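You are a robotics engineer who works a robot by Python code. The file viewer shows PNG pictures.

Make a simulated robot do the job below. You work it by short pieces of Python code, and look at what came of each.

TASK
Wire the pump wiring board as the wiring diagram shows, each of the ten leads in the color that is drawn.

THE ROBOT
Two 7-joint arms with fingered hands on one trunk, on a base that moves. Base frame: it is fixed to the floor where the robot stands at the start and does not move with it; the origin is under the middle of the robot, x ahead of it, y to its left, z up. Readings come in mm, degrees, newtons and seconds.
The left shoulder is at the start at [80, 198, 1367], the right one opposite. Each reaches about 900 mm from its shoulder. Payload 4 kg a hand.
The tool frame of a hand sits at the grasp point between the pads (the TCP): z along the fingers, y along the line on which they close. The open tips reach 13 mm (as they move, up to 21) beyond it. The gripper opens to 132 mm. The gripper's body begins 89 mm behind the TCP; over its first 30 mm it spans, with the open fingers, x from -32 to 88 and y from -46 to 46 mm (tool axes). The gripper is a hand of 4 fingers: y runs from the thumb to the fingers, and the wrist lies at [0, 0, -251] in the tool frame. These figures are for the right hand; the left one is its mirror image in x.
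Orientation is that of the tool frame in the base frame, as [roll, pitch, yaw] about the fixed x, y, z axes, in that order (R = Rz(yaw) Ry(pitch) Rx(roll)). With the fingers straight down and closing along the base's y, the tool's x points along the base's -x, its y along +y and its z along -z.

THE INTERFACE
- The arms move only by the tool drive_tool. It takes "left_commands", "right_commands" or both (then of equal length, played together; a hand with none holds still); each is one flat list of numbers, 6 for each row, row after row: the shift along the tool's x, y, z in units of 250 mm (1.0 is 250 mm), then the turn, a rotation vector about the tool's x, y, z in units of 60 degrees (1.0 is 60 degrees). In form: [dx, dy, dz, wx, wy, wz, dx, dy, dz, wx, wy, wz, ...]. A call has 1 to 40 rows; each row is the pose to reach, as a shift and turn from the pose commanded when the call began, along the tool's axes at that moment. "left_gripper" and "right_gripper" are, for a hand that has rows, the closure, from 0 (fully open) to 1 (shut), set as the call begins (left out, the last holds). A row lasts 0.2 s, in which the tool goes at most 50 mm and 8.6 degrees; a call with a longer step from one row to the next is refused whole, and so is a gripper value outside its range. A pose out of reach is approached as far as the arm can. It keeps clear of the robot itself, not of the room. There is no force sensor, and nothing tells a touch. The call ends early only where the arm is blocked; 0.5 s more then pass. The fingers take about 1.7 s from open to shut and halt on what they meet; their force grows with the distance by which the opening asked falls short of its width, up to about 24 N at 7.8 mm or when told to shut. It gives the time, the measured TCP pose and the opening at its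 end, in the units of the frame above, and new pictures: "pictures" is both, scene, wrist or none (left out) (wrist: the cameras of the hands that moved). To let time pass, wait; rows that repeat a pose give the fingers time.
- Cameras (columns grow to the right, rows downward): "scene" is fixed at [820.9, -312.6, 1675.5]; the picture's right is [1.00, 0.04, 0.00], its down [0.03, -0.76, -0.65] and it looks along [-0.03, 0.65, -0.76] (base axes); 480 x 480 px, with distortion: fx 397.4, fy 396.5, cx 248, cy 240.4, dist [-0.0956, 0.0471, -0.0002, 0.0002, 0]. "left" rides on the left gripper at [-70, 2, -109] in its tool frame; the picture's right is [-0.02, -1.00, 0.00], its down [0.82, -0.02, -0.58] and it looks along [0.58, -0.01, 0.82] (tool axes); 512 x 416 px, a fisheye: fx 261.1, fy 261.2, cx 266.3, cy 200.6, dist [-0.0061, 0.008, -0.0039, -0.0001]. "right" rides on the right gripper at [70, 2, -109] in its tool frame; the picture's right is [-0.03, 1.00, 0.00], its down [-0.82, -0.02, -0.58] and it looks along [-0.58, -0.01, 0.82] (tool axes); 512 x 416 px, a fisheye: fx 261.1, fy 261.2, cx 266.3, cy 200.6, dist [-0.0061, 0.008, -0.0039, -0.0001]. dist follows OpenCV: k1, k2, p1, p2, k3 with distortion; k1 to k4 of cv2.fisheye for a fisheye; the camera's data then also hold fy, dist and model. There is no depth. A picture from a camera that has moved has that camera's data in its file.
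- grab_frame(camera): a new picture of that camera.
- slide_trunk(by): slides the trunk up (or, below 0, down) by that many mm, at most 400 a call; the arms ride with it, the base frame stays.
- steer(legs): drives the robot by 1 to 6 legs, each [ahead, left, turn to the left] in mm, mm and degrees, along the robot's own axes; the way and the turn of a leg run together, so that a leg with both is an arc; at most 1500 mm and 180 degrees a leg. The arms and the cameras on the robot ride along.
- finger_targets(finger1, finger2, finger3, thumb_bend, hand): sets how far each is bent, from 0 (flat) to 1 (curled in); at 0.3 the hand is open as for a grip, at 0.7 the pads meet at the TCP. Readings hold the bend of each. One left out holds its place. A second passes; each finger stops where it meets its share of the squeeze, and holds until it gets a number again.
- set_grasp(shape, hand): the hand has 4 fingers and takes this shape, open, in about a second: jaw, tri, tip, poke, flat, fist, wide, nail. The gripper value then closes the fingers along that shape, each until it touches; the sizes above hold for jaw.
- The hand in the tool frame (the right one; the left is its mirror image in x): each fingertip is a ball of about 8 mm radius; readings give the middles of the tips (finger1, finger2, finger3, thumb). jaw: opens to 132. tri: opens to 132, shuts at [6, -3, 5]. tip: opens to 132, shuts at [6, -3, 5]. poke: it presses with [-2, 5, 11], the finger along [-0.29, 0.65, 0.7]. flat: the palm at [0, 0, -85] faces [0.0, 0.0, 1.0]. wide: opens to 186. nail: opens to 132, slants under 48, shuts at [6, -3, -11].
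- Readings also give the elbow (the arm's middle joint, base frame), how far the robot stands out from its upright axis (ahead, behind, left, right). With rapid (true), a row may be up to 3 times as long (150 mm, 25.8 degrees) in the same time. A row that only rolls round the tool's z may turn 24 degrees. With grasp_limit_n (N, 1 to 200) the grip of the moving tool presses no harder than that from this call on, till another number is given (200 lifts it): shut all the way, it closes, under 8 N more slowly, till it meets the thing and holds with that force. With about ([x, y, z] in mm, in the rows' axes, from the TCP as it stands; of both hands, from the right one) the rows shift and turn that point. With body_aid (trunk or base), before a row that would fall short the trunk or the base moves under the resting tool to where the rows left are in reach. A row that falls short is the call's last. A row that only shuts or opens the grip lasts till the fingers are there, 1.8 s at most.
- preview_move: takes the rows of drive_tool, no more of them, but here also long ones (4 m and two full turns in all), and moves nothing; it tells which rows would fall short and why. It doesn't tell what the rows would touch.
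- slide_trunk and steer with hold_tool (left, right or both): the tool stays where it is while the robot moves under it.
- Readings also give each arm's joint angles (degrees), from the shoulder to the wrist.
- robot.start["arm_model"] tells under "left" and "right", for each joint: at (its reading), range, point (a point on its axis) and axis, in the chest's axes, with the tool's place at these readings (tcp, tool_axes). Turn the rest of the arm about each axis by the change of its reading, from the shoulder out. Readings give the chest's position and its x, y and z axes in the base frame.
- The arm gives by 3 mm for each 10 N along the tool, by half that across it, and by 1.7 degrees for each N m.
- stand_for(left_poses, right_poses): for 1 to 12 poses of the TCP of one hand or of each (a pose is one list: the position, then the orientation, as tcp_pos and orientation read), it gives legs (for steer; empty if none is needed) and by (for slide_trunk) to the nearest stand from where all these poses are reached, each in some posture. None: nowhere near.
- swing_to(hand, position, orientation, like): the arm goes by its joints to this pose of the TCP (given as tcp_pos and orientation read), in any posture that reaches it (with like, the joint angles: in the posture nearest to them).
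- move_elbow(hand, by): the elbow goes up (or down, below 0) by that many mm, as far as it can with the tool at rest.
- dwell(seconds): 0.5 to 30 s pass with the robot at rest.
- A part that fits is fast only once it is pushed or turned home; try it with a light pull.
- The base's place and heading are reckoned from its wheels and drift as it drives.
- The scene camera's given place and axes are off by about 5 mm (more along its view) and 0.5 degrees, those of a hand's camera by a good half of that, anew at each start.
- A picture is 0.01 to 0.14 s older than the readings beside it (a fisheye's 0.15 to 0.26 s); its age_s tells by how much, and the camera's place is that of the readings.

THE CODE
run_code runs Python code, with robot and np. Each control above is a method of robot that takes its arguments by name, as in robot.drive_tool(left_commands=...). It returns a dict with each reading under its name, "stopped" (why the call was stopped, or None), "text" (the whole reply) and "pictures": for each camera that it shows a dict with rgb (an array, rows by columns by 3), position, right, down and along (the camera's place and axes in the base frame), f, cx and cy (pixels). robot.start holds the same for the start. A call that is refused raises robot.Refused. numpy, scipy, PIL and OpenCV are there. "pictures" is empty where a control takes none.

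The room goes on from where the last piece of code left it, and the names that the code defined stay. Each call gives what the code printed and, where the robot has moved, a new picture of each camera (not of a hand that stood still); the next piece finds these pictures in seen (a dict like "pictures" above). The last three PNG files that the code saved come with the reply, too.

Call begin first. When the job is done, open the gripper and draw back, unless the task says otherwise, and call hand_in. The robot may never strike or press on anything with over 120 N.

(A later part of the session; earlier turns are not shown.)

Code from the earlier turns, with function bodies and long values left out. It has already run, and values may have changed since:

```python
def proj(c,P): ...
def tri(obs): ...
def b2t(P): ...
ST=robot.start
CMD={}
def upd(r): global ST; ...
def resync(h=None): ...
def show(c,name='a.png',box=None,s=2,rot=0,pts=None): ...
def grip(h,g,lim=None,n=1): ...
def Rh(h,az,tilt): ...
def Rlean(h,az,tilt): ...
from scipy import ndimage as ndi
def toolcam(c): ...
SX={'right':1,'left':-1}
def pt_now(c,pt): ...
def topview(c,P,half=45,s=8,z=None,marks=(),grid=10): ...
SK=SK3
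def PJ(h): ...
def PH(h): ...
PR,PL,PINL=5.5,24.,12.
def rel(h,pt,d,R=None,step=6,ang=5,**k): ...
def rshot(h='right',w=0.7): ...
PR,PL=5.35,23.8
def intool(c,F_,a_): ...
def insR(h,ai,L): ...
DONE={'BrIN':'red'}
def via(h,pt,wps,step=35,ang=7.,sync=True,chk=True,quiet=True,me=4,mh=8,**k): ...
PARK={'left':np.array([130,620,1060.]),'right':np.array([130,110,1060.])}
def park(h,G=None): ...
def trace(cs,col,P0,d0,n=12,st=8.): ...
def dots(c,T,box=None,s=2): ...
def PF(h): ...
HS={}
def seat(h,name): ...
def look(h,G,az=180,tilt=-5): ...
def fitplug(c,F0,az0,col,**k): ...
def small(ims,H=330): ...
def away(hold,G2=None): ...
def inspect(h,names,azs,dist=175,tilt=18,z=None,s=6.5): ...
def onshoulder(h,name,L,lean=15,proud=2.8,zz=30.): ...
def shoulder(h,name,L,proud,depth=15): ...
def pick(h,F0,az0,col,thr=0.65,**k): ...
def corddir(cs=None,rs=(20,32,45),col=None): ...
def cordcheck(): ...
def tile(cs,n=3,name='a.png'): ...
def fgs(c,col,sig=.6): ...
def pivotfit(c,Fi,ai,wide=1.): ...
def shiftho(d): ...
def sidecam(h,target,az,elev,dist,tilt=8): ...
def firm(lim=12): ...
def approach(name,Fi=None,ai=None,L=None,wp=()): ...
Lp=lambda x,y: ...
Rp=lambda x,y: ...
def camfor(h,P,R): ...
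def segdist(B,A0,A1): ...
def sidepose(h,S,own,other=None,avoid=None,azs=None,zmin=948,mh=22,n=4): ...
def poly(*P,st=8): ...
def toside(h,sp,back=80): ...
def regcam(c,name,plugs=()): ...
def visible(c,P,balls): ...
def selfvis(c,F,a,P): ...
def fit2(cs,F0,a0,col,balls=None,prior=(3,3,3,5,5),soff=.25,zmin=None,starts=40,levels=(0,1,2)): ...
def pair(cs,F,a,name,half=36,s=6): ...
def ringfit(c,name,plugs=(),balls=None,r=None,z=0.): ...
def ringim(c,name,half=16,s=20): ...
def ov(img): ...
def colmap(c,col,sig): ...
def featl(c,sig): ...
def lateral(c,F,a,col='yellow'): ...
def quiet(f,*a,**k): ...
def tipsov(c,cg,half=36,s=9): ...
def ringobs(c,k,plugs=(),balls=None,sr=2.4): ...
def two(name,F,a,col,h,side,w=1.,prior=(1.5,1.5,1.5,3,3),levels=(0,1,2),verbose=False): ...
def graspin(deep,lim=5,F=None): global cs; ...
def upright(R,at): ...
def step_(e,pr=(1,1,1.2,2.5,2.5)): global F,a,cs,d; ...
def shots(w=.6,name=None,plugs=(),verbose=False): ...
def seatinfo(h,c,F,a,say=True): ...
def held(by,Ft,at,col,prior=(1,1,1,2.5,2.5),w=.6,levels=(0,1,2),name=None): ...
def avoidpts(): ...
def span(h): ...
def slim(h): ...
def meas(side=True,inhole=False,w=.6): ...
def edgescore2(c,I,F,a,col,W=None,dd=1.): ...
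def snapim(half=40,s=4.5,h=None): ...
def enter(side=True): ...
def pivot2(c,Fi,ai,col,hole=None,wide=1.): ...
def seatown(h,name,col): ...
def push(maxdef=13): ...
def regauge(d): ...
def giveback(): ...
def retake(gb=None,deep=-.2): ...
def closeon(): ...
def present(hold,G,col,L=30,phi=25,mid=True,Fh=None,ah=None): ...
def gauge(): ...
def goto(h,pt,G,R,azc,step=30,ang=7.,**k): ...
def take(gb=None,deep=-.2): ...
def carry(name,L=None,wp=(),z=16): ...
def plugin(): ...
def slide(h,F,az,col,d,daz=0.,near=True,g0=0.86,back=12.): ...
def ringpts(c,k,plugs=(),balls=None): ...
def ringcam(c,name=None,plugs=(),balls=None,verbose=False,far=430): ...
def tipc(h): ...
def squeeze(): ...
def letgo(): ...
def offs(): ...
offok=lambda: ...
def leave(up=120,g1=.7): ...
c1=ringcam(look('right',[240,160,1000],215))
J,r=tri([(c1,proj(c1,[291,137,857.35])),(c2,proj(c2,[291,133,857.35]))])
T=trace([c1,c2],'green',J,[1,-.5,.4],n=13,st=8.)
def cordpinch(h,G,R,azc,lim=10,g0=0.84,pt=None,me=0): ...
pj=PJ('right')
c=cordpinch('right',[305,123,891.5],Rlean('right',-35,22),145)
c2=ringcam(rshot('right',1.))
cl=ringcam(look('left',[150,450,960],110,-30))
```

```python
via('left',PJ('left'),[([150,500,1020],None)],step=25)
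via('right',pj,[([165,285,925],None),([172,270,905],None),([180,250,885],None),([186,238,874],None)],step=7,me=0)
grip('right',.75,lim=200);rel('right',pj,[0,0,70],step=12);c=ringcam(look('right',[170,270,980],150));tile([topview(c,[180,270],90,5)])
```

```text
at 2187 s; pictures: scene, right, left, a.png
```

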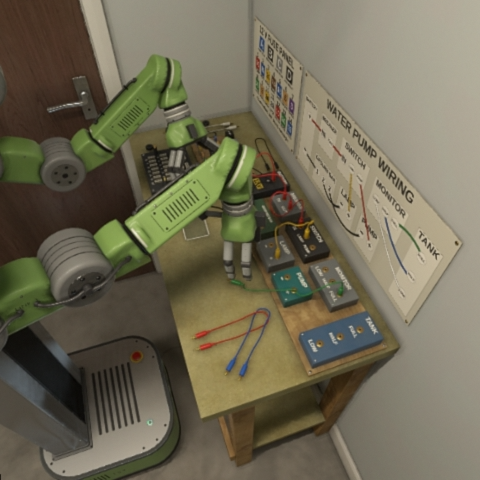

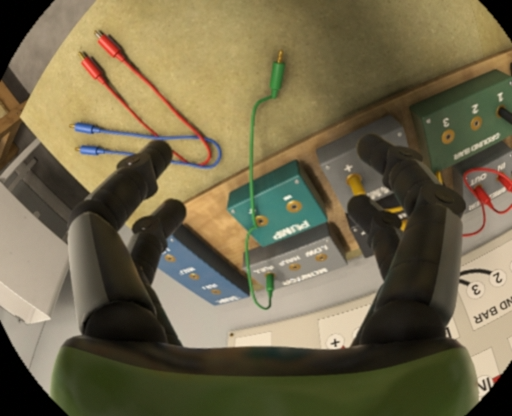

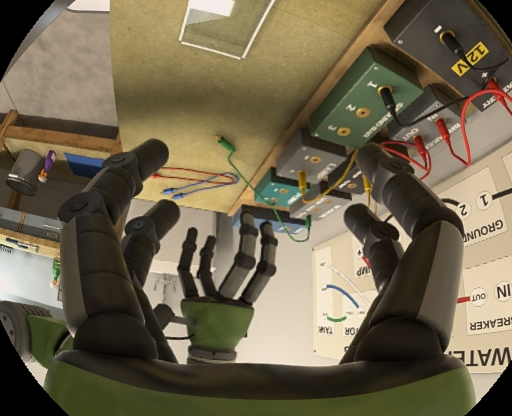

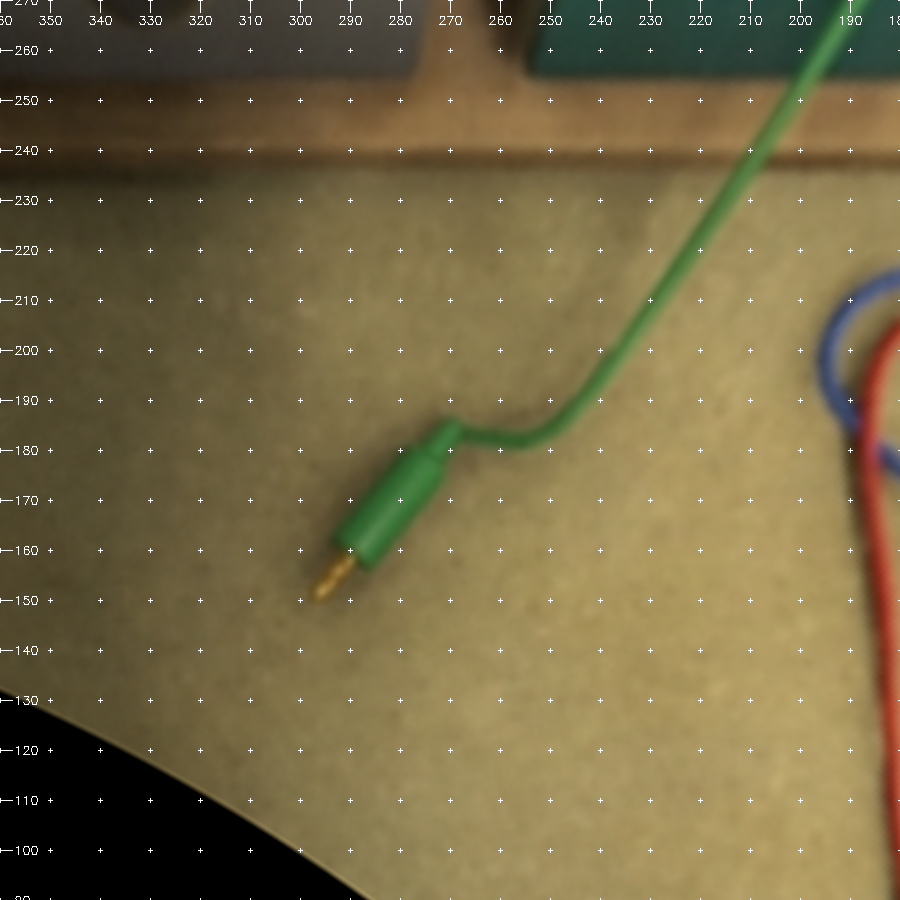

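```python
park('right',np.array([120,40,1060.]))
ims=pick('left',[159.3,289.5],143,'green',back=7.)
via('left',PH('left'),[([165,260,945],None)],step=14)
ims+=present('left',[168,215,973],'green',mid=False);tile(small(ims),4);cordcheck()
```

```text
STOPPED: stopped in row 7 (right hand): the arm was blocked (arm near the robot's body); the commanded pose is now the measured one
!! short right [ 153.17  130.85 1034.3 ] [ 18.4   85.47 -35.15] [  0.82   6.15 -20.42] [4.5, -40.7, 96.1, 64.8, 53.0, -134.7, -42.2]
["right joints allow a turn about the tool's z of: [210.0, -150.0]", "stopped in row 7 (right hand): the arm was blocked (arm near the robot's body); the commanded pose is now the measured one"]
Traceback (most recent call last):
  File "code61", line 47, in park
    az=-SX[h]*(180-20);goto(h,PJ(h),PARK[h] if G is None else G,Rh(h,az,-20),az)
                       ~~~~^^^^^^^^^^^^^^^^^^^^^^^^^^^^^^^^^^^^^^^^^^^^^^^^^^^^^
  File "code185", line 5, in goto
    return via(h,pt,w,step,ang,**k)
  File "code61", line 28, in via
    return run(h,ps,quiet=quiet,**k)
  File "code12", line 15, in run
    print('!! short',h,pose(h)[0],e,a,ST[h+'_joint angles']);print([l for l in r['text'].split('\n') if not l.startswith(('left_','right_','chest','time','trunk t','robot x','stands'))]);resync(h);raise Short()
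                                                                                                                                                                                                     ^^^^^^^^^^^^^
Short
at 2188 s; pictures: scene, right
```

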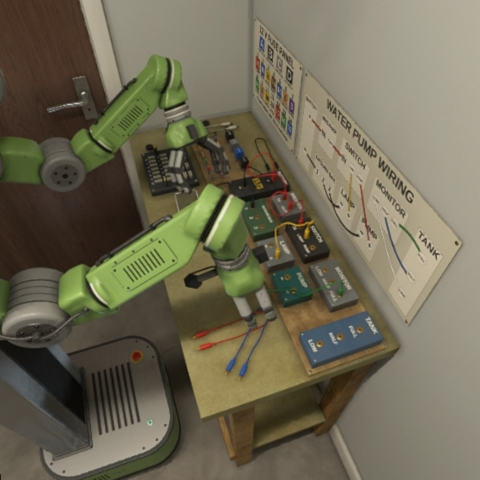

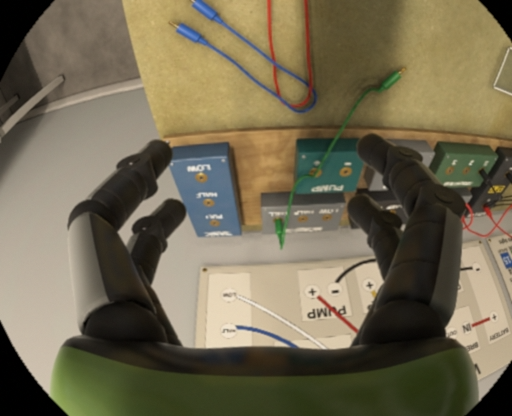

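```python
print(b2t(ST['right_elbow']) if 'right_elbow' in ST else [k for k in ST if 'elbow' in k])
try:
    upd(robot.move_elbow(hand='right',by=60));resync();print(ST['right_joint angles'])
except Exception as e: print('refused',e)
park('right',np.array([190,50,1070.]));print(ST['right_joint angles'])
```

```text
[-190.89  144.97 1157.8 ]
[4.5, -40.7, 96.2, 64.7, 53.1, -134.8, -42.2]
[19.2, -20.6, 91.9, 53.1, 66.3, -138.6, -70.3]
at 2190 s; pictures: scene, right
```

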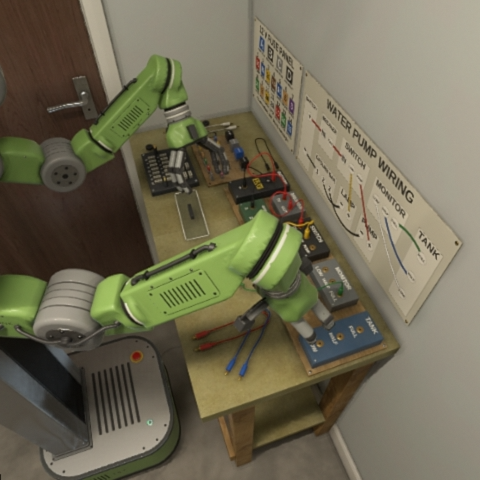

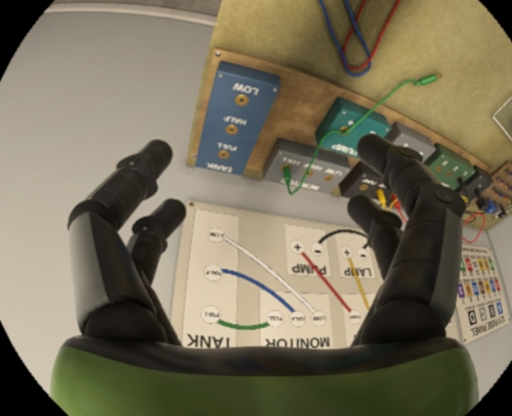

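```python
PARK['right']=np.array([190,50,1070.])
ims=pick('left',[159.3,289.5],143,'green',back=7.)
via('left',PH('left'),[([170,260,945],None)],step=14)
ims+=present('left',[178,225,973],'green',mid=False);tile(small(ims),4);cordcheck()
```

```text
plug [159.32 290.28 857.35] 139.7 0.89
above [-1.77 -1.05 -0.12] down [-1.63 -0.51 -0.91]
span 23.8 -> 21.9
held [0.91 0.88] [-10.84  -0.75  -6.91] [ 0.99 -0.    0.1 ] from front 7.3 span 21.1 [12, 7]
cord [ 0.54 -0.84  0.08] in taker [ 0.26 -0.83 -0.5 ] q 0.56 room 8.0
at 2221 s; pictures: scene, right, left, a.png
```

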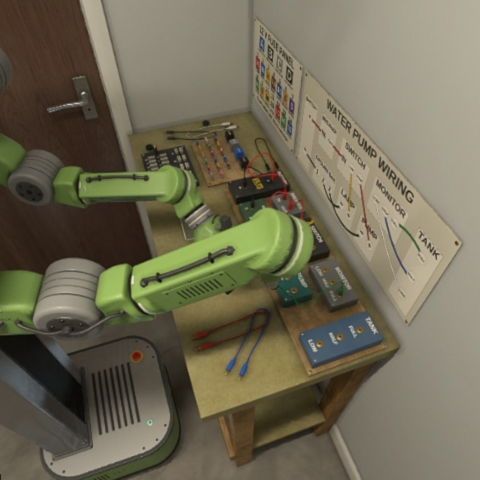

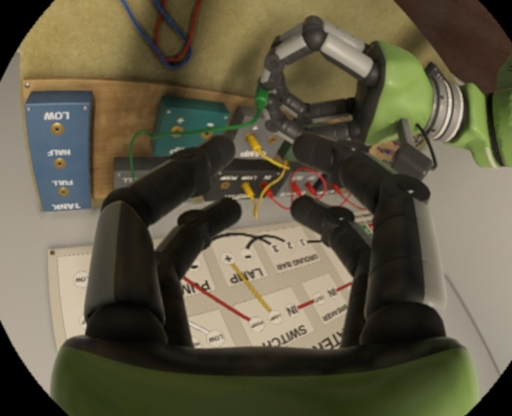

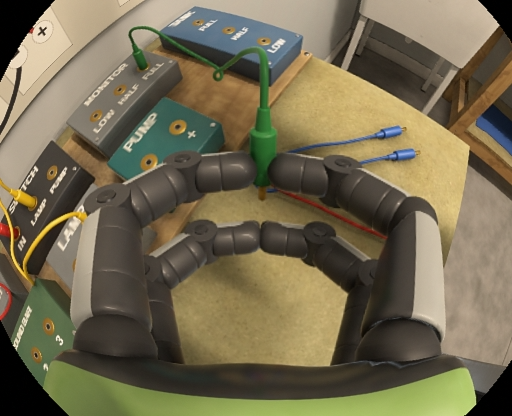

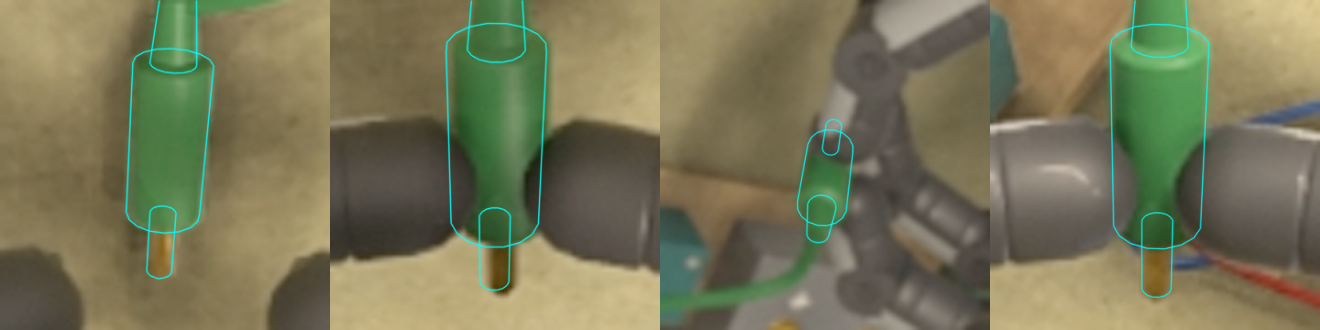

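```python
ims=take();tile(ims,3);ims+=letgo();tile(small(ims),4)
if offok():
    away('left',np.array([150,480,1030.]));slim('left')
    ims.append(carry('TFULL',wp=[[200,150,990],[310,60,990]]));tile(small(ims),5)
```

```text
near [0.87 0.87] [-11.   -0.7  -7.1] [10, 5]
  off 1.7 side -1.2 along 0.8 [0.57 0.88] [6, 4]
  off -0.4 side -0.7 along -0.0 [0.84 0.83] [7, 4]
  squeeze [(6, 22.5, np.float64(0.0), 21.1), (12, 22.4, np.float64(-0.4), 21.9), (24, 19.8, np.float64(-0.4), 21.9), (24, 20.8, np.float64(-0.4), 21.9)]
span 19.7 offset 2.0 from front 18.3 axis [ 0.36 -0.04  0.93]
[0.81 0.8 ] [11, 2] 20.8
 tip [-1.1  1.5 15. ]  tilt [-1.5 -0.5] err [-0.4  1.   0.1] fit 0.65 n [8] span 19.7 offset 2.1 from front 18.5 axis [ 0.39 -0.04  0.92]
at 2255 s; pictures: scene, right, left, a.png
```

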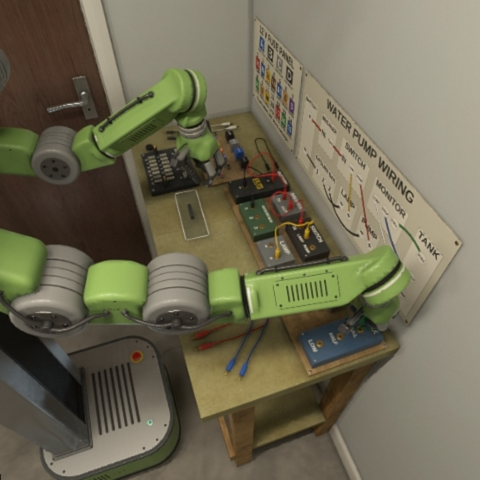

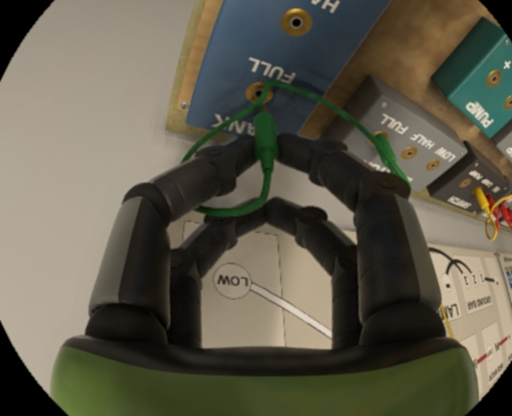

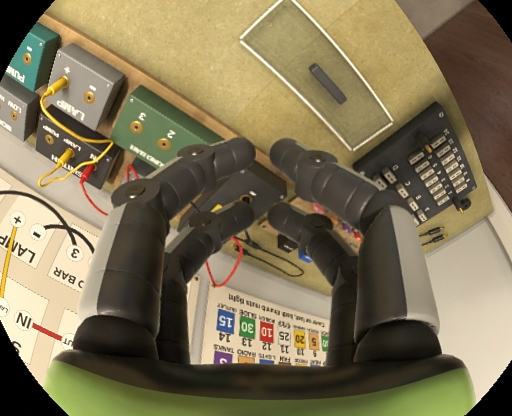

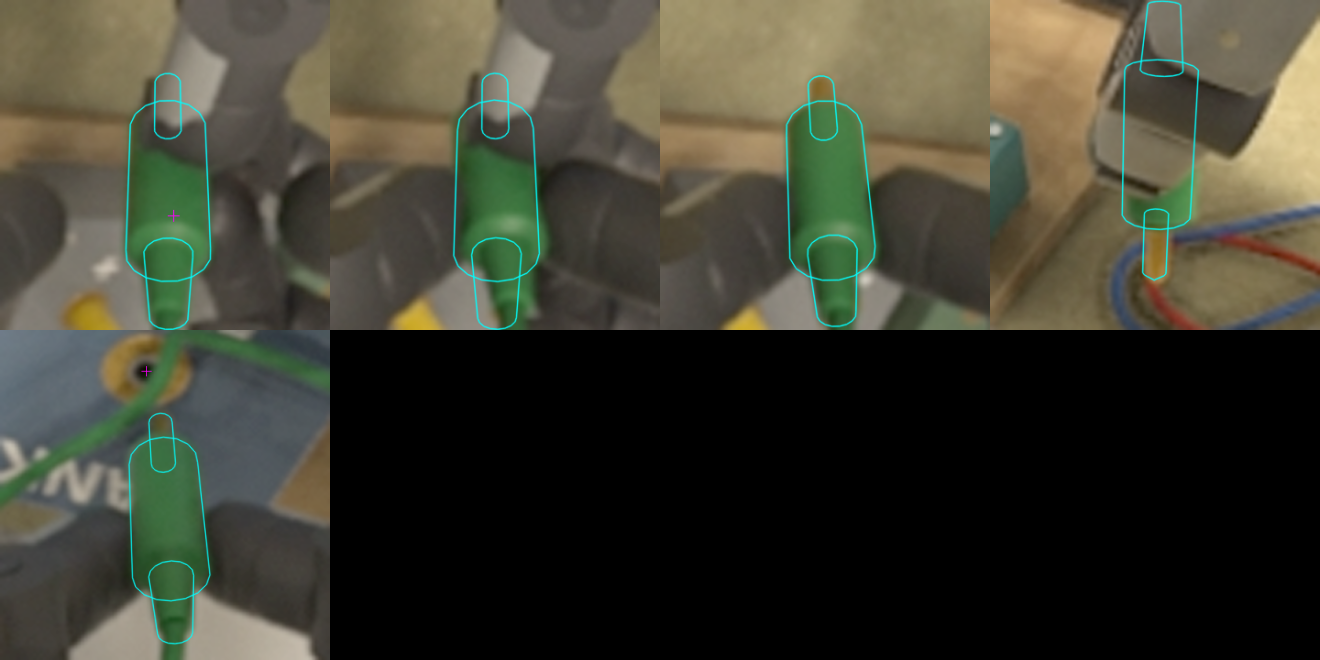

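```python
tip=HS['Fi']+HS['ai']*PINL;Ri=CMD['right'][1]
rel('right',tip,[8,0,-3],step=4);rel('right',tip,[0,0,-8],step=3);c1=rshot('right',.5)
rel('right',tip,[-36,-6,0],step=4);c2=rshot('right',.5);rel('right',tip,[28,6,0],step=5);rel('right',tip,[0,0,9],step=4);meas(False);tile([np.array(show(k,None,(160,20,380,240),2.4)) for k in(c1,c2,HS['c'])],3)
```

```text
tip [-0.2 -0.1 13.2]  tilt [-2.6 -0.8] err [ 1.3 -0.3  0.6] fit 0.65 n [7] span 19.7 offset 2.2 from front 18.6 axis [ 0.4  -0.03  0.91]
at 2263 s; pictures: scene, a.png
```

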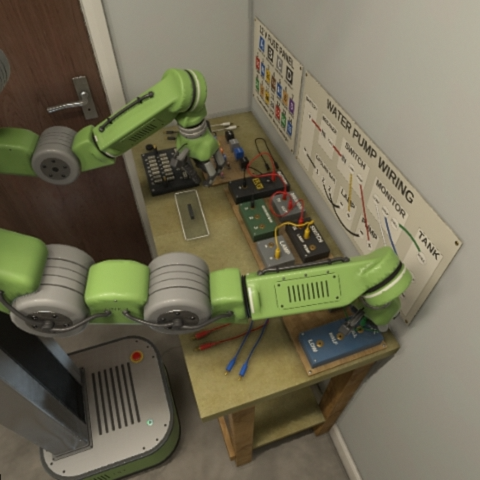

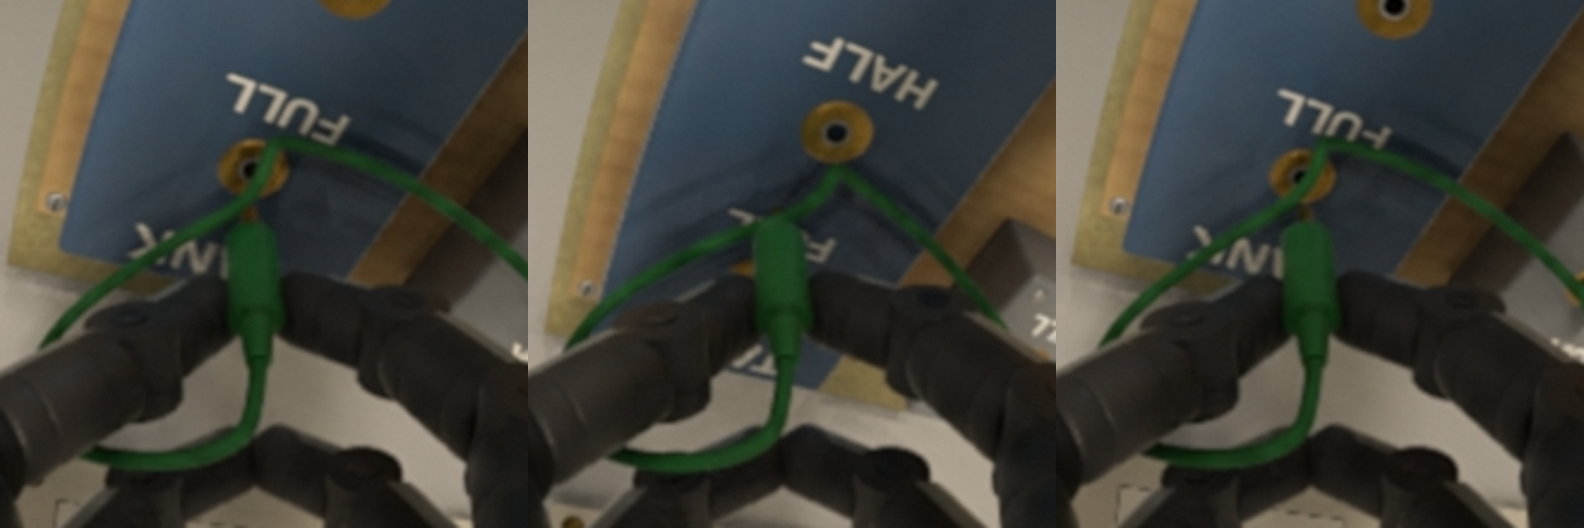

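```python
ims=[]
for L in(5,-15):
    tip=HS['Fi']+HS['ai']*PINL;via('right',tip,[(SK['TFULL']+[0,0,12],insR('right',HS['ai'],L))],step=6,ang=4,me=0);HS['Li']=L;meas(False);ims.append(np.array(show(HS['c'],None,(160,20,380,240),2.4)))
tile(ims,2)
```

```text
tip [-0.1 -0.2 11.4]  tilt [-0.6  0. ] err [0.8 0.1 0.7] fit 0.78 n [5] span 19.7 offset 2.3 from front 18.7 axis [ 0.42 -0.03  0.91]
 tip [-1.2  0.2  9.7]  tilt [-0.8  0.2] err [-1.8  0.  -2.6] fit 0.80 n [4] span 19.7 offset 2.3 from front 18.8 axis [ 0.42 -0.04  0.91]
at 2267 s; pictures: scene, right, a.png
```

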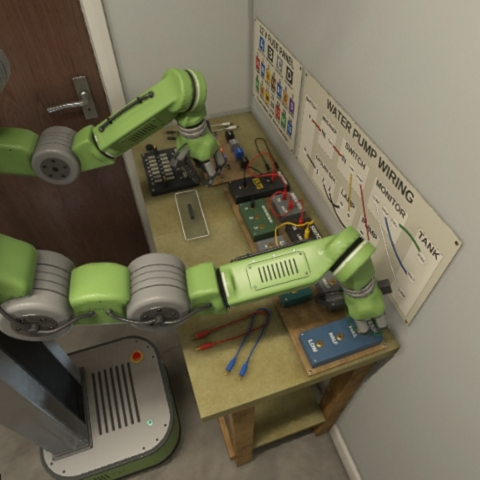

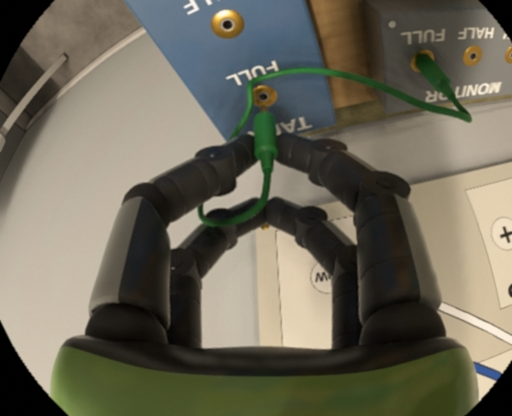

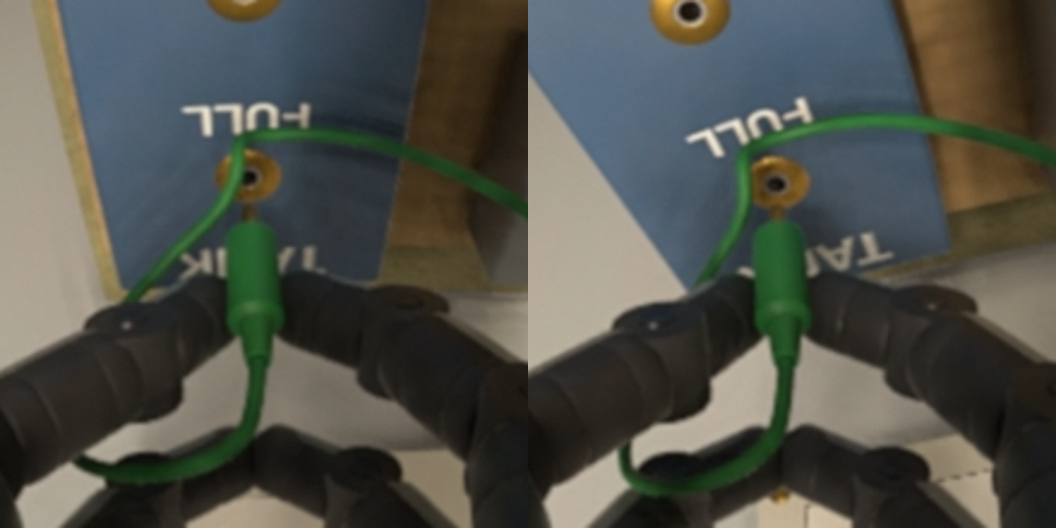

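```python
plugin()
```

```text
tip [-1.2 0. 9.6] tilt [-0.8 -0.1] err [-1.8 0. -2.6] 0.80 19.7 2.3 18.9
 tip [-0.7 -0.3 5.8] tilt [0.2 0.3] err [-1.1 0.9 -1.2] 0.80 19.7 2.4 18.9
 tip [0.3 0.5 2.4] tilt [0.4 0.6] err [-2.5 0.4 -0.4] 0.80 19.7 2.4 19.0
 tip [ 0.2 -0.8 0.5] tilt [0.7 0.2] err [-1.4 0.3 -1. ] 0.77 19.7 2.4 19.0
 tip [ 0. 0.6 -1. ] tilt [0.7 0.5] err [-1.7 0.2 -1.9] 0.81 19.7 2.4 19.0
 tip [-0.2 0.8 -1. ] tilt [0.7 0.5] err [-1.9 0.5 -0.8] 0.80 19.7 2.4 19.1
 tip [ 0.1 0.7 -1.2] tilt [0.6 0.5] err [-1.8 0.8 -0.9] 0.79 19.7 2.4 19.1
 tip [ 0.1 0.8 -1.1] tilt [0.6 0.6] err [-1.8 1.2 -0.8] 0.80 19.7 2.4 19.1
 tip [ 0.1 -0.2 -1.3] tilt [0.8 0.8] err [-1.6 0.8 -0.8] 0.80 19.7 2.4 19.1
 tip [ 0.4 -0.4 -2.3] tilt [1.1 0.4] err [-0.7 -0.2 -0.7] 0.78 19.7 2.4 19.1
 tip [ 1. -0. -3.8] tilt [1.2 0.8] err [-1.6 0. -0.1] 0.35 8.9 2.4 19.1
 tip [ 0.1 0. -4.7] tilt [0.7 0.4] err [-2.1 0.1 -0.6] 0.37 8.9 2.4 18.9
TFULL proud 3.4 tilt [0.1 0.9] [0.47] 2

Traceback (most recent call last):
  File "code217", line 1, in <module>
    plugin()
    ~~~~~~^^
  File "code188", line 10, in plugin
    if not HS['good'] or HS['proud']>1.2: raise Short()
                                          ^^^^^^^^^^^^^
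Short
at 2284 s; pictures: scene, right, a.png
```

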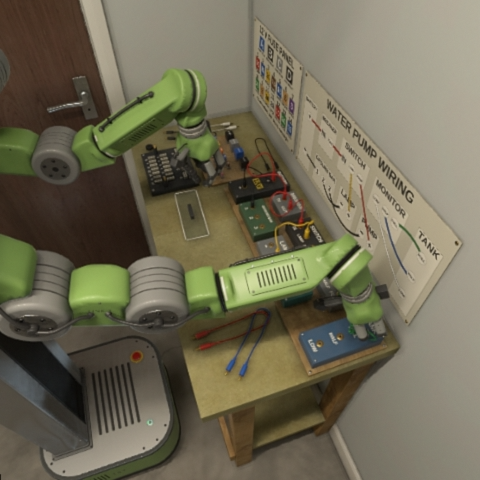

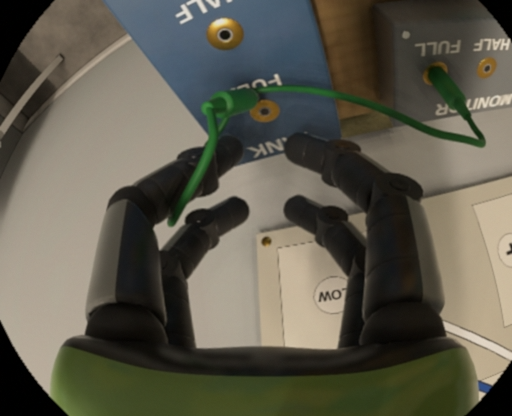

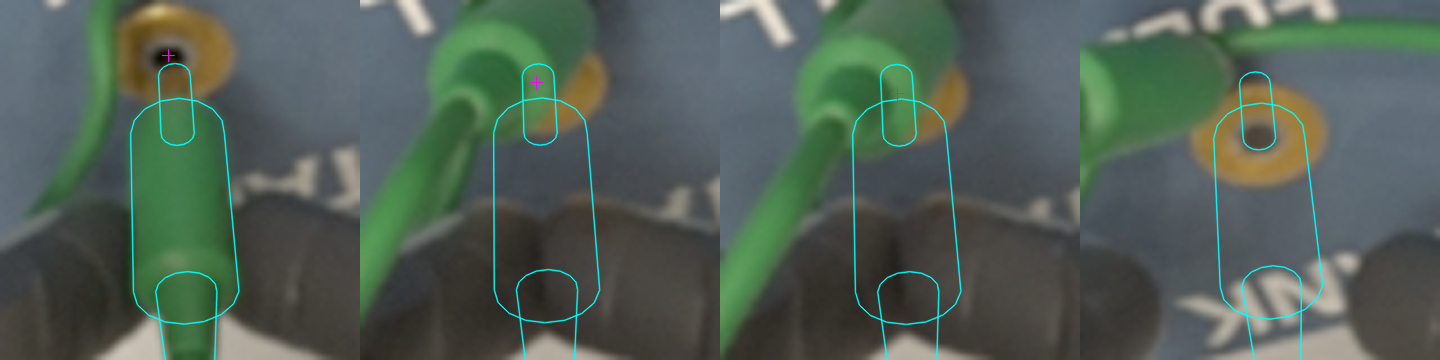

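```python
del DONE['TFULL'];DEEP={'left':.2,'right':.8};offok=lambda:abs(offs()-DEEP[HS['ins']])<1.1
resync('right');grip('right',1.0,lim=6);grip('right',1.0);ims=[]
for d_ in([-5,0,30],[-15,0,45]):
    rel('right',pj,d_,step=8);ims.append(rshot('right',.8))
tile(ims,2)
```

```text
at 2291 s; pictures: scene, right, a.png
```

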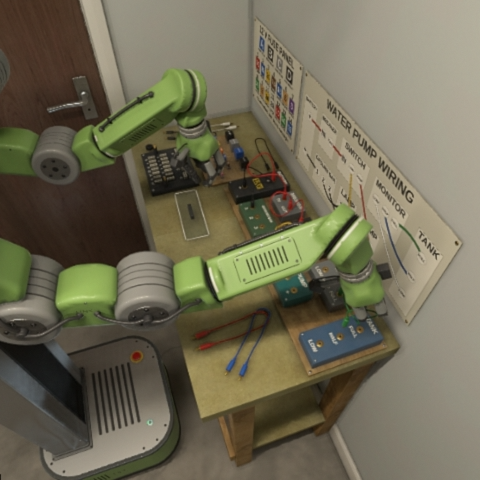

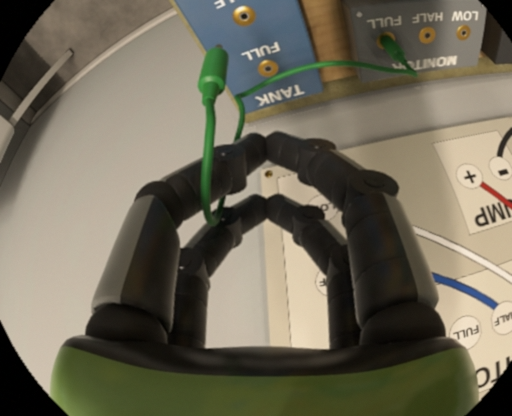

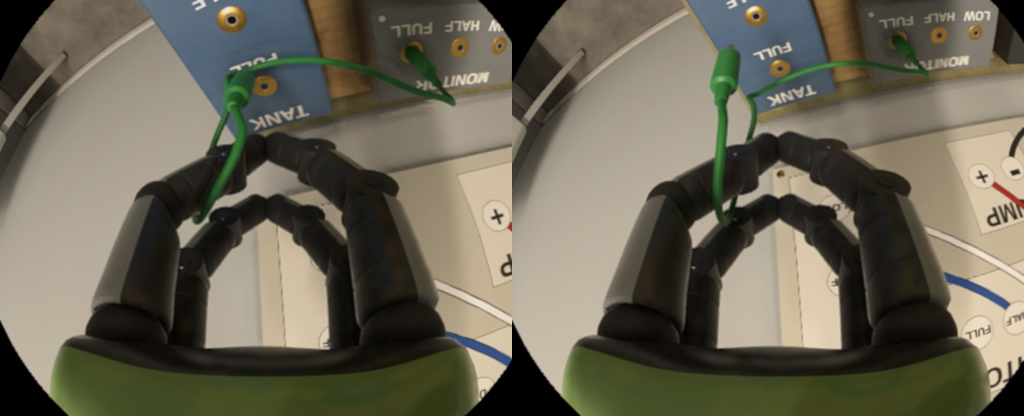

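```python
ims=[]
for G in([290,120,995],[215,215,975]):
    via('right',pj,[(G,Rlean('right',-25,22))],step=10);ims.append(rshot('right',.8))
cl=ringcam(look('left',[150,450,960],110,-30));tile(ims+[cl],3)
```

```text
at 2312 s; pictures: scene, right, left, a.png
```

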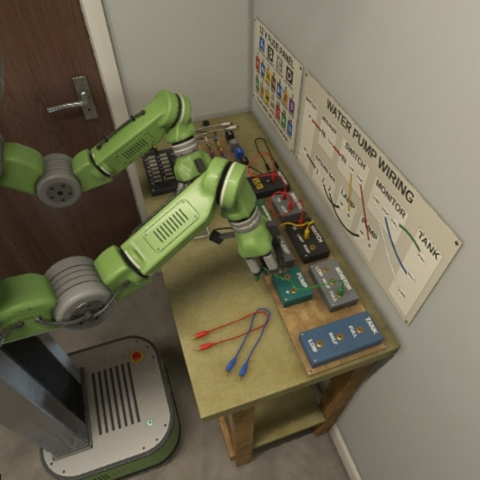

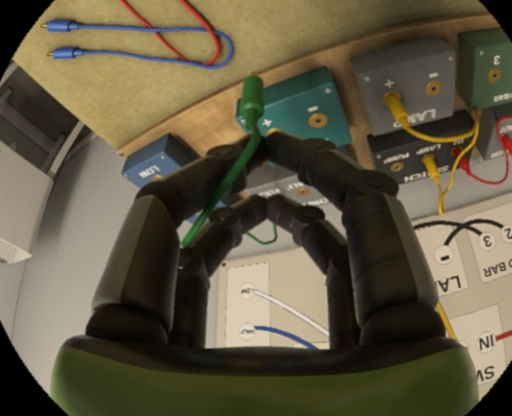

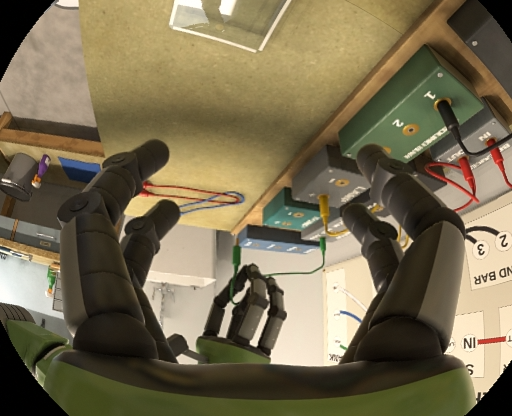

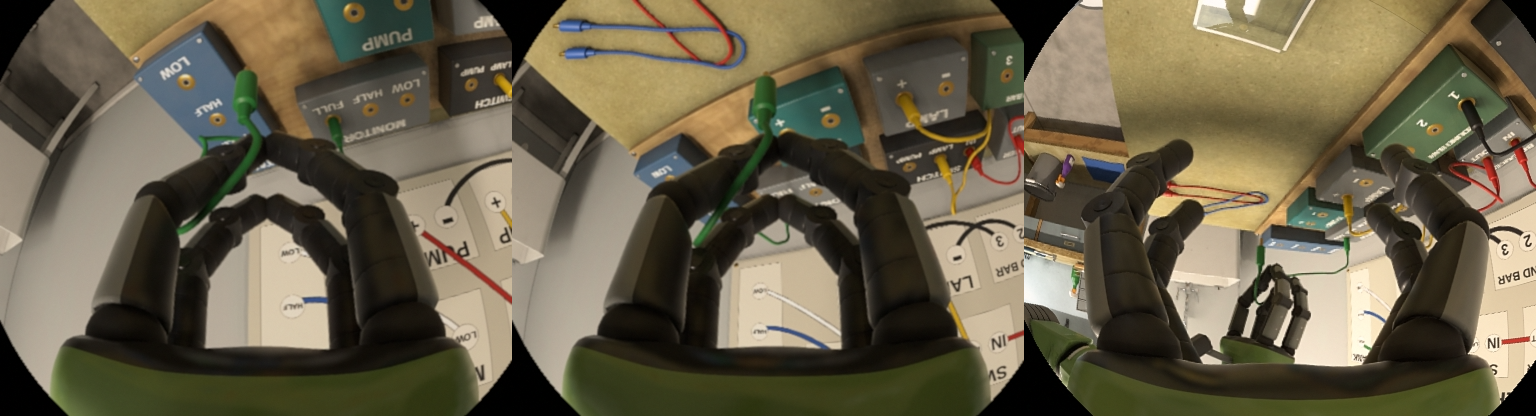

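```python
via('left',PJ('left'),[([150,500,1020],None)],step=25)
via('right',pj,[([185,262,930],Rlean('right',-20,15)),([180,272,880],Rlean('right',-10,8))],step=8,me=0)
ims=[rshot('right',.5)];grip('right',.35,lim=200);ims.append(rshot('right',.5));rel('right',pj,[5,25,50],step=8);rel('right',pj,[0,0,50],step=12)
c=ringcam(rshot('right'));tile(ims+[c,topview(c,[170,250],90,2.8)],3)
```

```text
at 2323 s; pictures: scene, right, left, a.png
```

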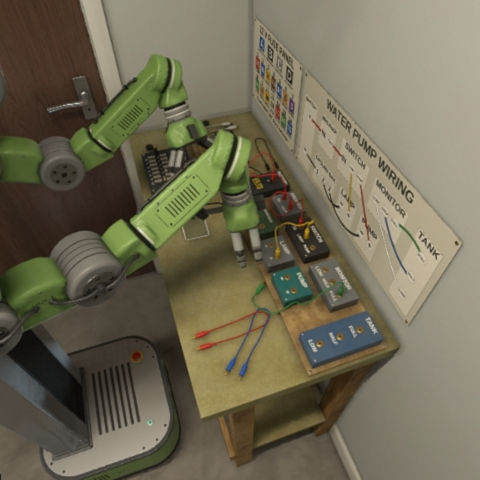

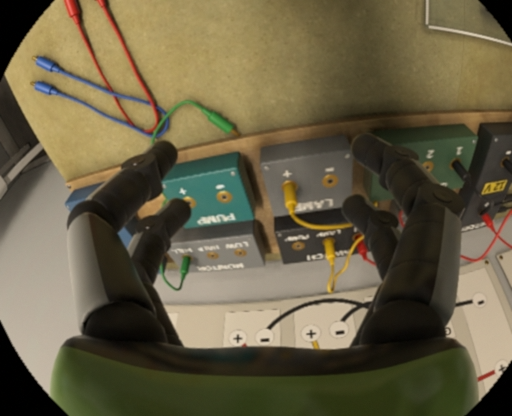

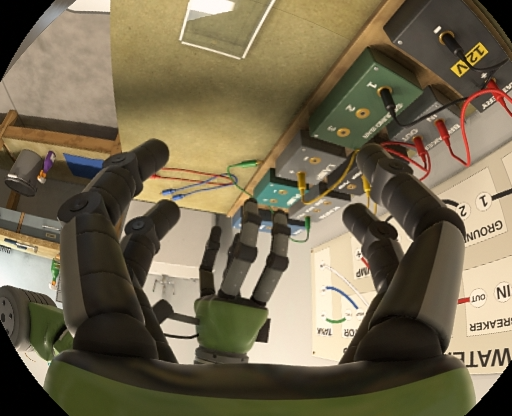

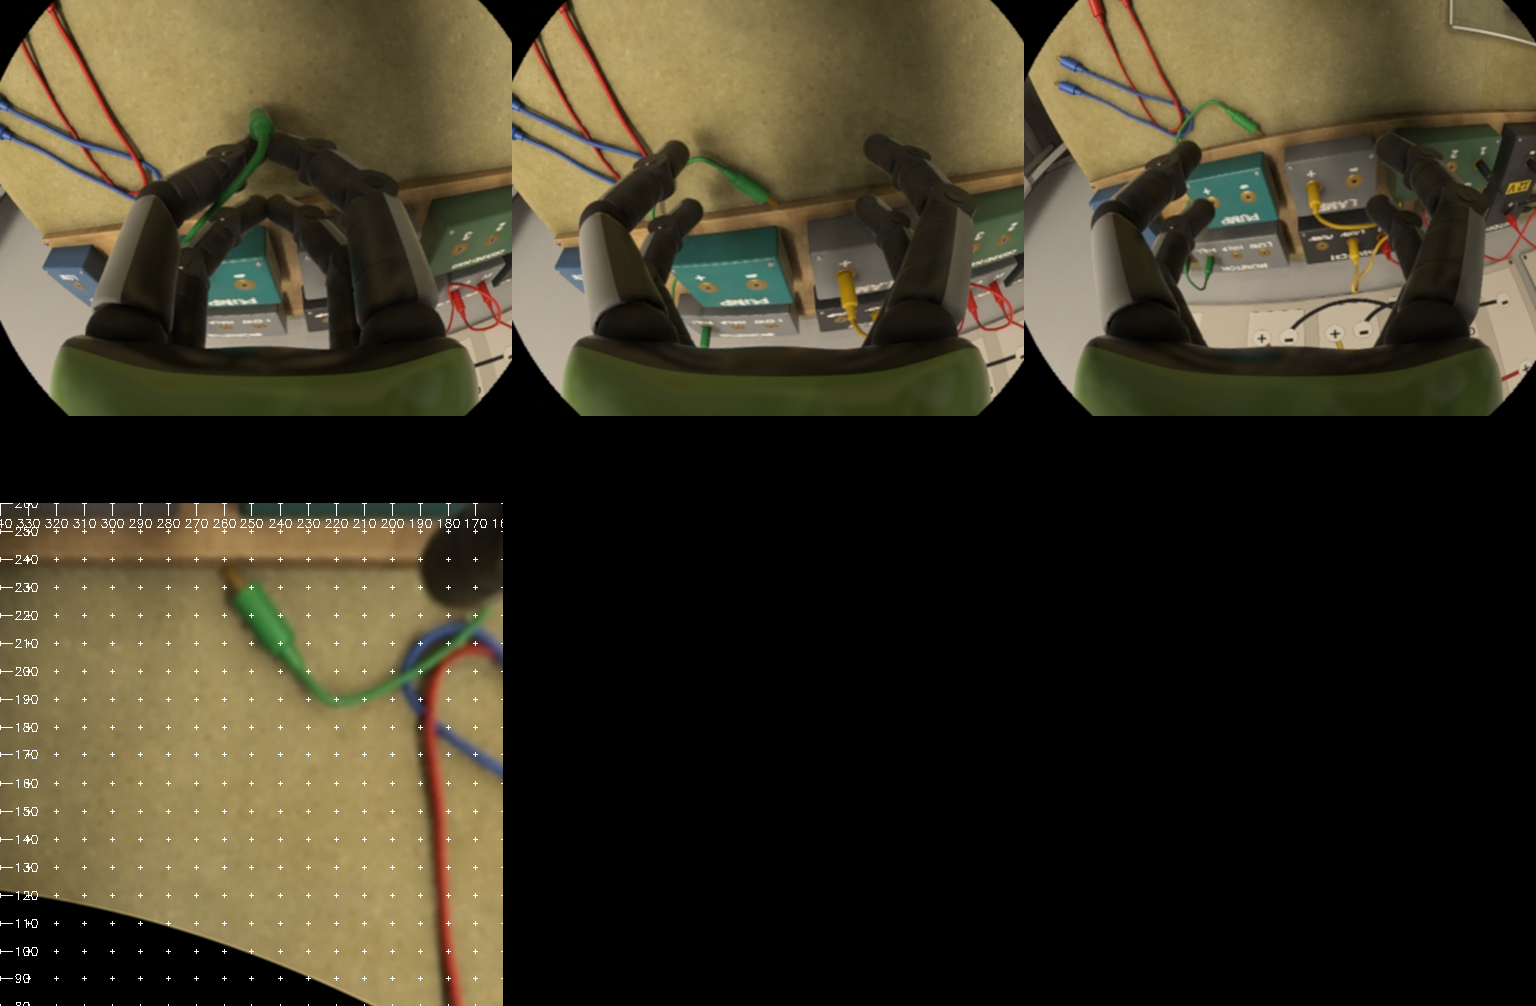

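```python
F,az,sc=fitplug(c,np.array([228,253.]),36,'green');print(F,az,sc)
F1,az1=slide('right',F,az,'green',[[-25,5],[-62,25]],55,near=False,back=15,g0=.87)
c=ringcam(look('right',[175,270,980],230));tile([topview(c,[170,260],90,5)])
```

```text
[228.15 252.92 857.35] 35.87833341998924 0.9051788005445738
cage [ 0.46 -1.86  1.32] [[18.2, 6.0, 5.0], [-17.5, 8.6, 6.0], [-17.5, -8.1, 5.1], [17.9, -6.0, 5.0]]
CLEARANCE right (np.float64(-4.600047952292363), 'box2') 99.16473396764917
Traceback (most recent call last):
  File "code221", line 2, in <module>
    F1,az1=slide('right',F,az,'green',[[-25,5],[-62,25]],55,near=False,back=15,g0=.87)
           ~~~~~^^^^^^^^^^^^^^^^^^^^^^^^^^^^^^^^^^^^^^^^^^^^^^^^^^^^^^^^^^^^^^^^^^^^^^
  File "code190", line 6, in slide
    via(h,pt,wps,step=7,ang=5,sync=False,me=-4);grip(h,0.85,lim=200);rel(h,pt,[0,0,45],step=10)
    ~~~^^^^^^^^^^^^^^^^^^^^^^^^^^^^^^^^^^^^^^^^
  File "code61", line 26, in via
    if we[0]<me or wh<mh: print('CLEARANCE',h,we,wh);raise Short()
                                                     ^^^^^^^^^^^^^
Short
at 2333 s; pictures: scene, right
```

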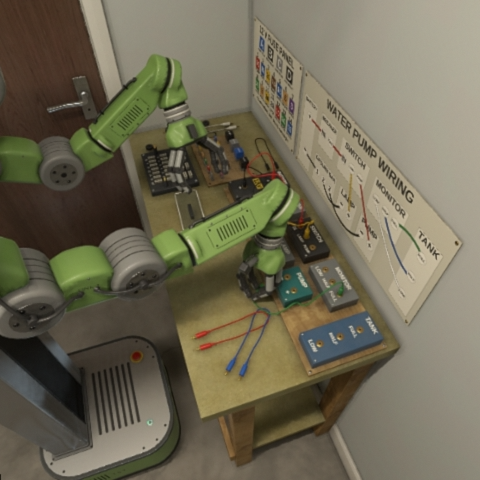

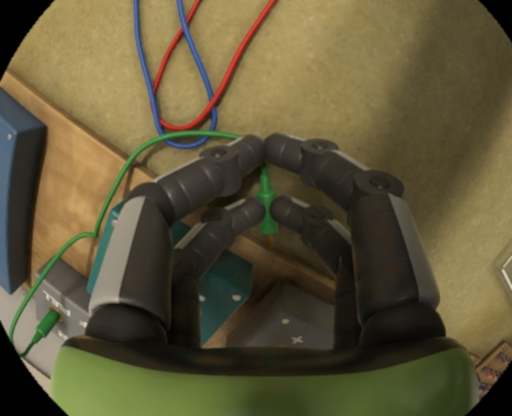

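```python
pf=PF('right');rel('right',pf,[-30,5,.5],step=7);P0,R0=CMD['right'];G0=P0+R0@pf
via('right',pf,[(G0+[-32,20,0],Rh('right',az+180+55,15))],step=7,ang=5,sync=False,me=-4);grip('right',0.85,lim=200);rel('right',pf,[0,0,45],step=10)
c=ringcam(look('right',[175,270,980],230));tile([topview(c,[170,260],90,5)])
```

```text
at 2344 s; pictures: scene, right, a.png
```

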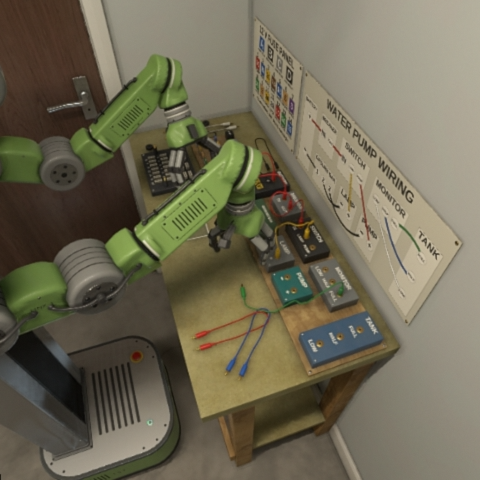

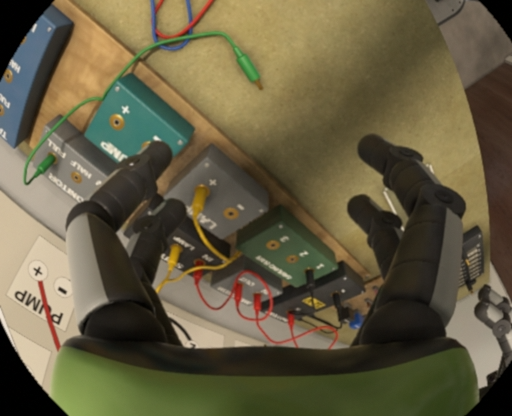

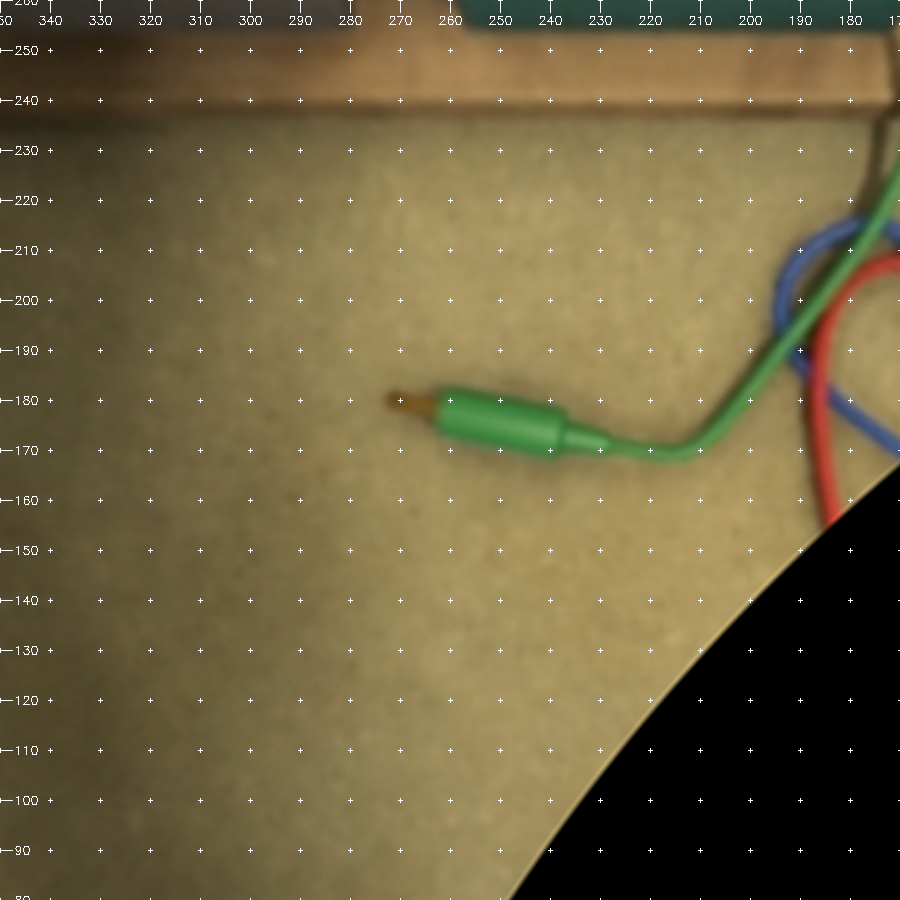

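```python
def waist(c,Ft,at,col):
    h=c['hand'];tc=toolcam(c);m_=colmap(c,col,.4) if col!='black' else -ndi.gaussian_filter(c['rgb'].astype(float).mean(-1),.6);ex=np.cross([0,1.,0],at)*SX[h];ex/=np.linalg.norm(ex);ey=np.cross(at,ex);ys=np.arange(-9,9.01,.15);ws=[]
    C=Ft-at*((Ft-PJ(h))@at)
    for s_ in np.arange(-4,2.1,.5):
        Q=C+at*s_+ys[:,None]*ey+ex*4.;uv=proj(tc,Q);v=ndi.map_coordinates(m_,[uv[:,1],uv[:,0]],order=1);i0=np.argmax(np.convolve(v,np.ones(15),'same')*1.-1e3*(np.abs(ys)>2));top=v[i0-5:i0+6].mean()
        lo=[np.median(v[:14]),np.median(v[-14:])];i=i0
        while i>0 and v[i]>(top+lo[0])/2: i-=1
        j=i0
        while j<len(v)-1 and v[j]>(top+lo[1])/2: j+=1
        ws.append((j-i-1)*.15)
    w=np.convolve(ws,np.ones(3)/3,'valid').min();y=min(w/2,5.3);hs=9.9;e=np.sqrt(max(64-(hs-y)**2,0))-np.sqrt(PR**2-y*y);return round(w/2/PR,2),round(e,1)
def squeeze():
    hold,ins,col=HS['hold'],HS['ins'],HS['col'];cs,Ff,af=HS['cs'],HS['Ff'],HS['af'];Ft2,at2=intool(cs[ins],Ff,af);HS.update(Ft2=Ft2,at2=at2);y0=tipc(hold)
    grip(ins,.9,lim=6);grip(ins,1.0,lim=6);grip(ins,1.0)
    for lim in(12,24): grip(ins,1.0,lim=lim,n=3)
    c1=rshot(ins,.7);HS['waist']=waist(c1,Ft2*[1,0,1],at2,col);print('  span %.1f holder shift %.1f'%(span(ins),tipc(hold)-y0),'waist',HS['waist'])
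    return [np.array(show(c1,None,(221,105,311,195),4))]
print('waist at hover before the loss',waist(rshot('right'),HS['Fi'],HS['ai'],'green') if False else '')
park('right')
ims=pick('left',[178,262],79,'green',back=7.)
via('left',PH('left'),[([175,255,945],None)],step=14)
ims+=present('left',[178,245,973],'green',mid=False);tile(small(ims),4);cordcheck()
ims=take();tile(ims,2)
```

```text
waist at hover before the loss 
plug [177.99 259.99 857.35] 78.4 0.91
above [ 3.54 -0.43 -2.46] down [ 2.35  0.52 -1.15]
span 21.6 -> 21.6
held [0.91 0.88] [-10.69  -0.91  -6.62] [1.   0.02 0.09] from front 7.4 span 20.3 [12, 5]
cord [ 0.36 -0.91  0.19] in taker [ 0.13 -0.75 -0.64] q 0.61 room 6.6
  near [0.94 0.85] [-10.8  -0.9  -6.8] [11, 4]
  off -0.1 side 1.2 along 0.5 [0.71 0.82] [6, 4]
  span 21.5 holder shift 0.5 waist (np.float64(0.78), np.float64(2.2))
at 2387 s; pictures: scene, right, left, a.png
```

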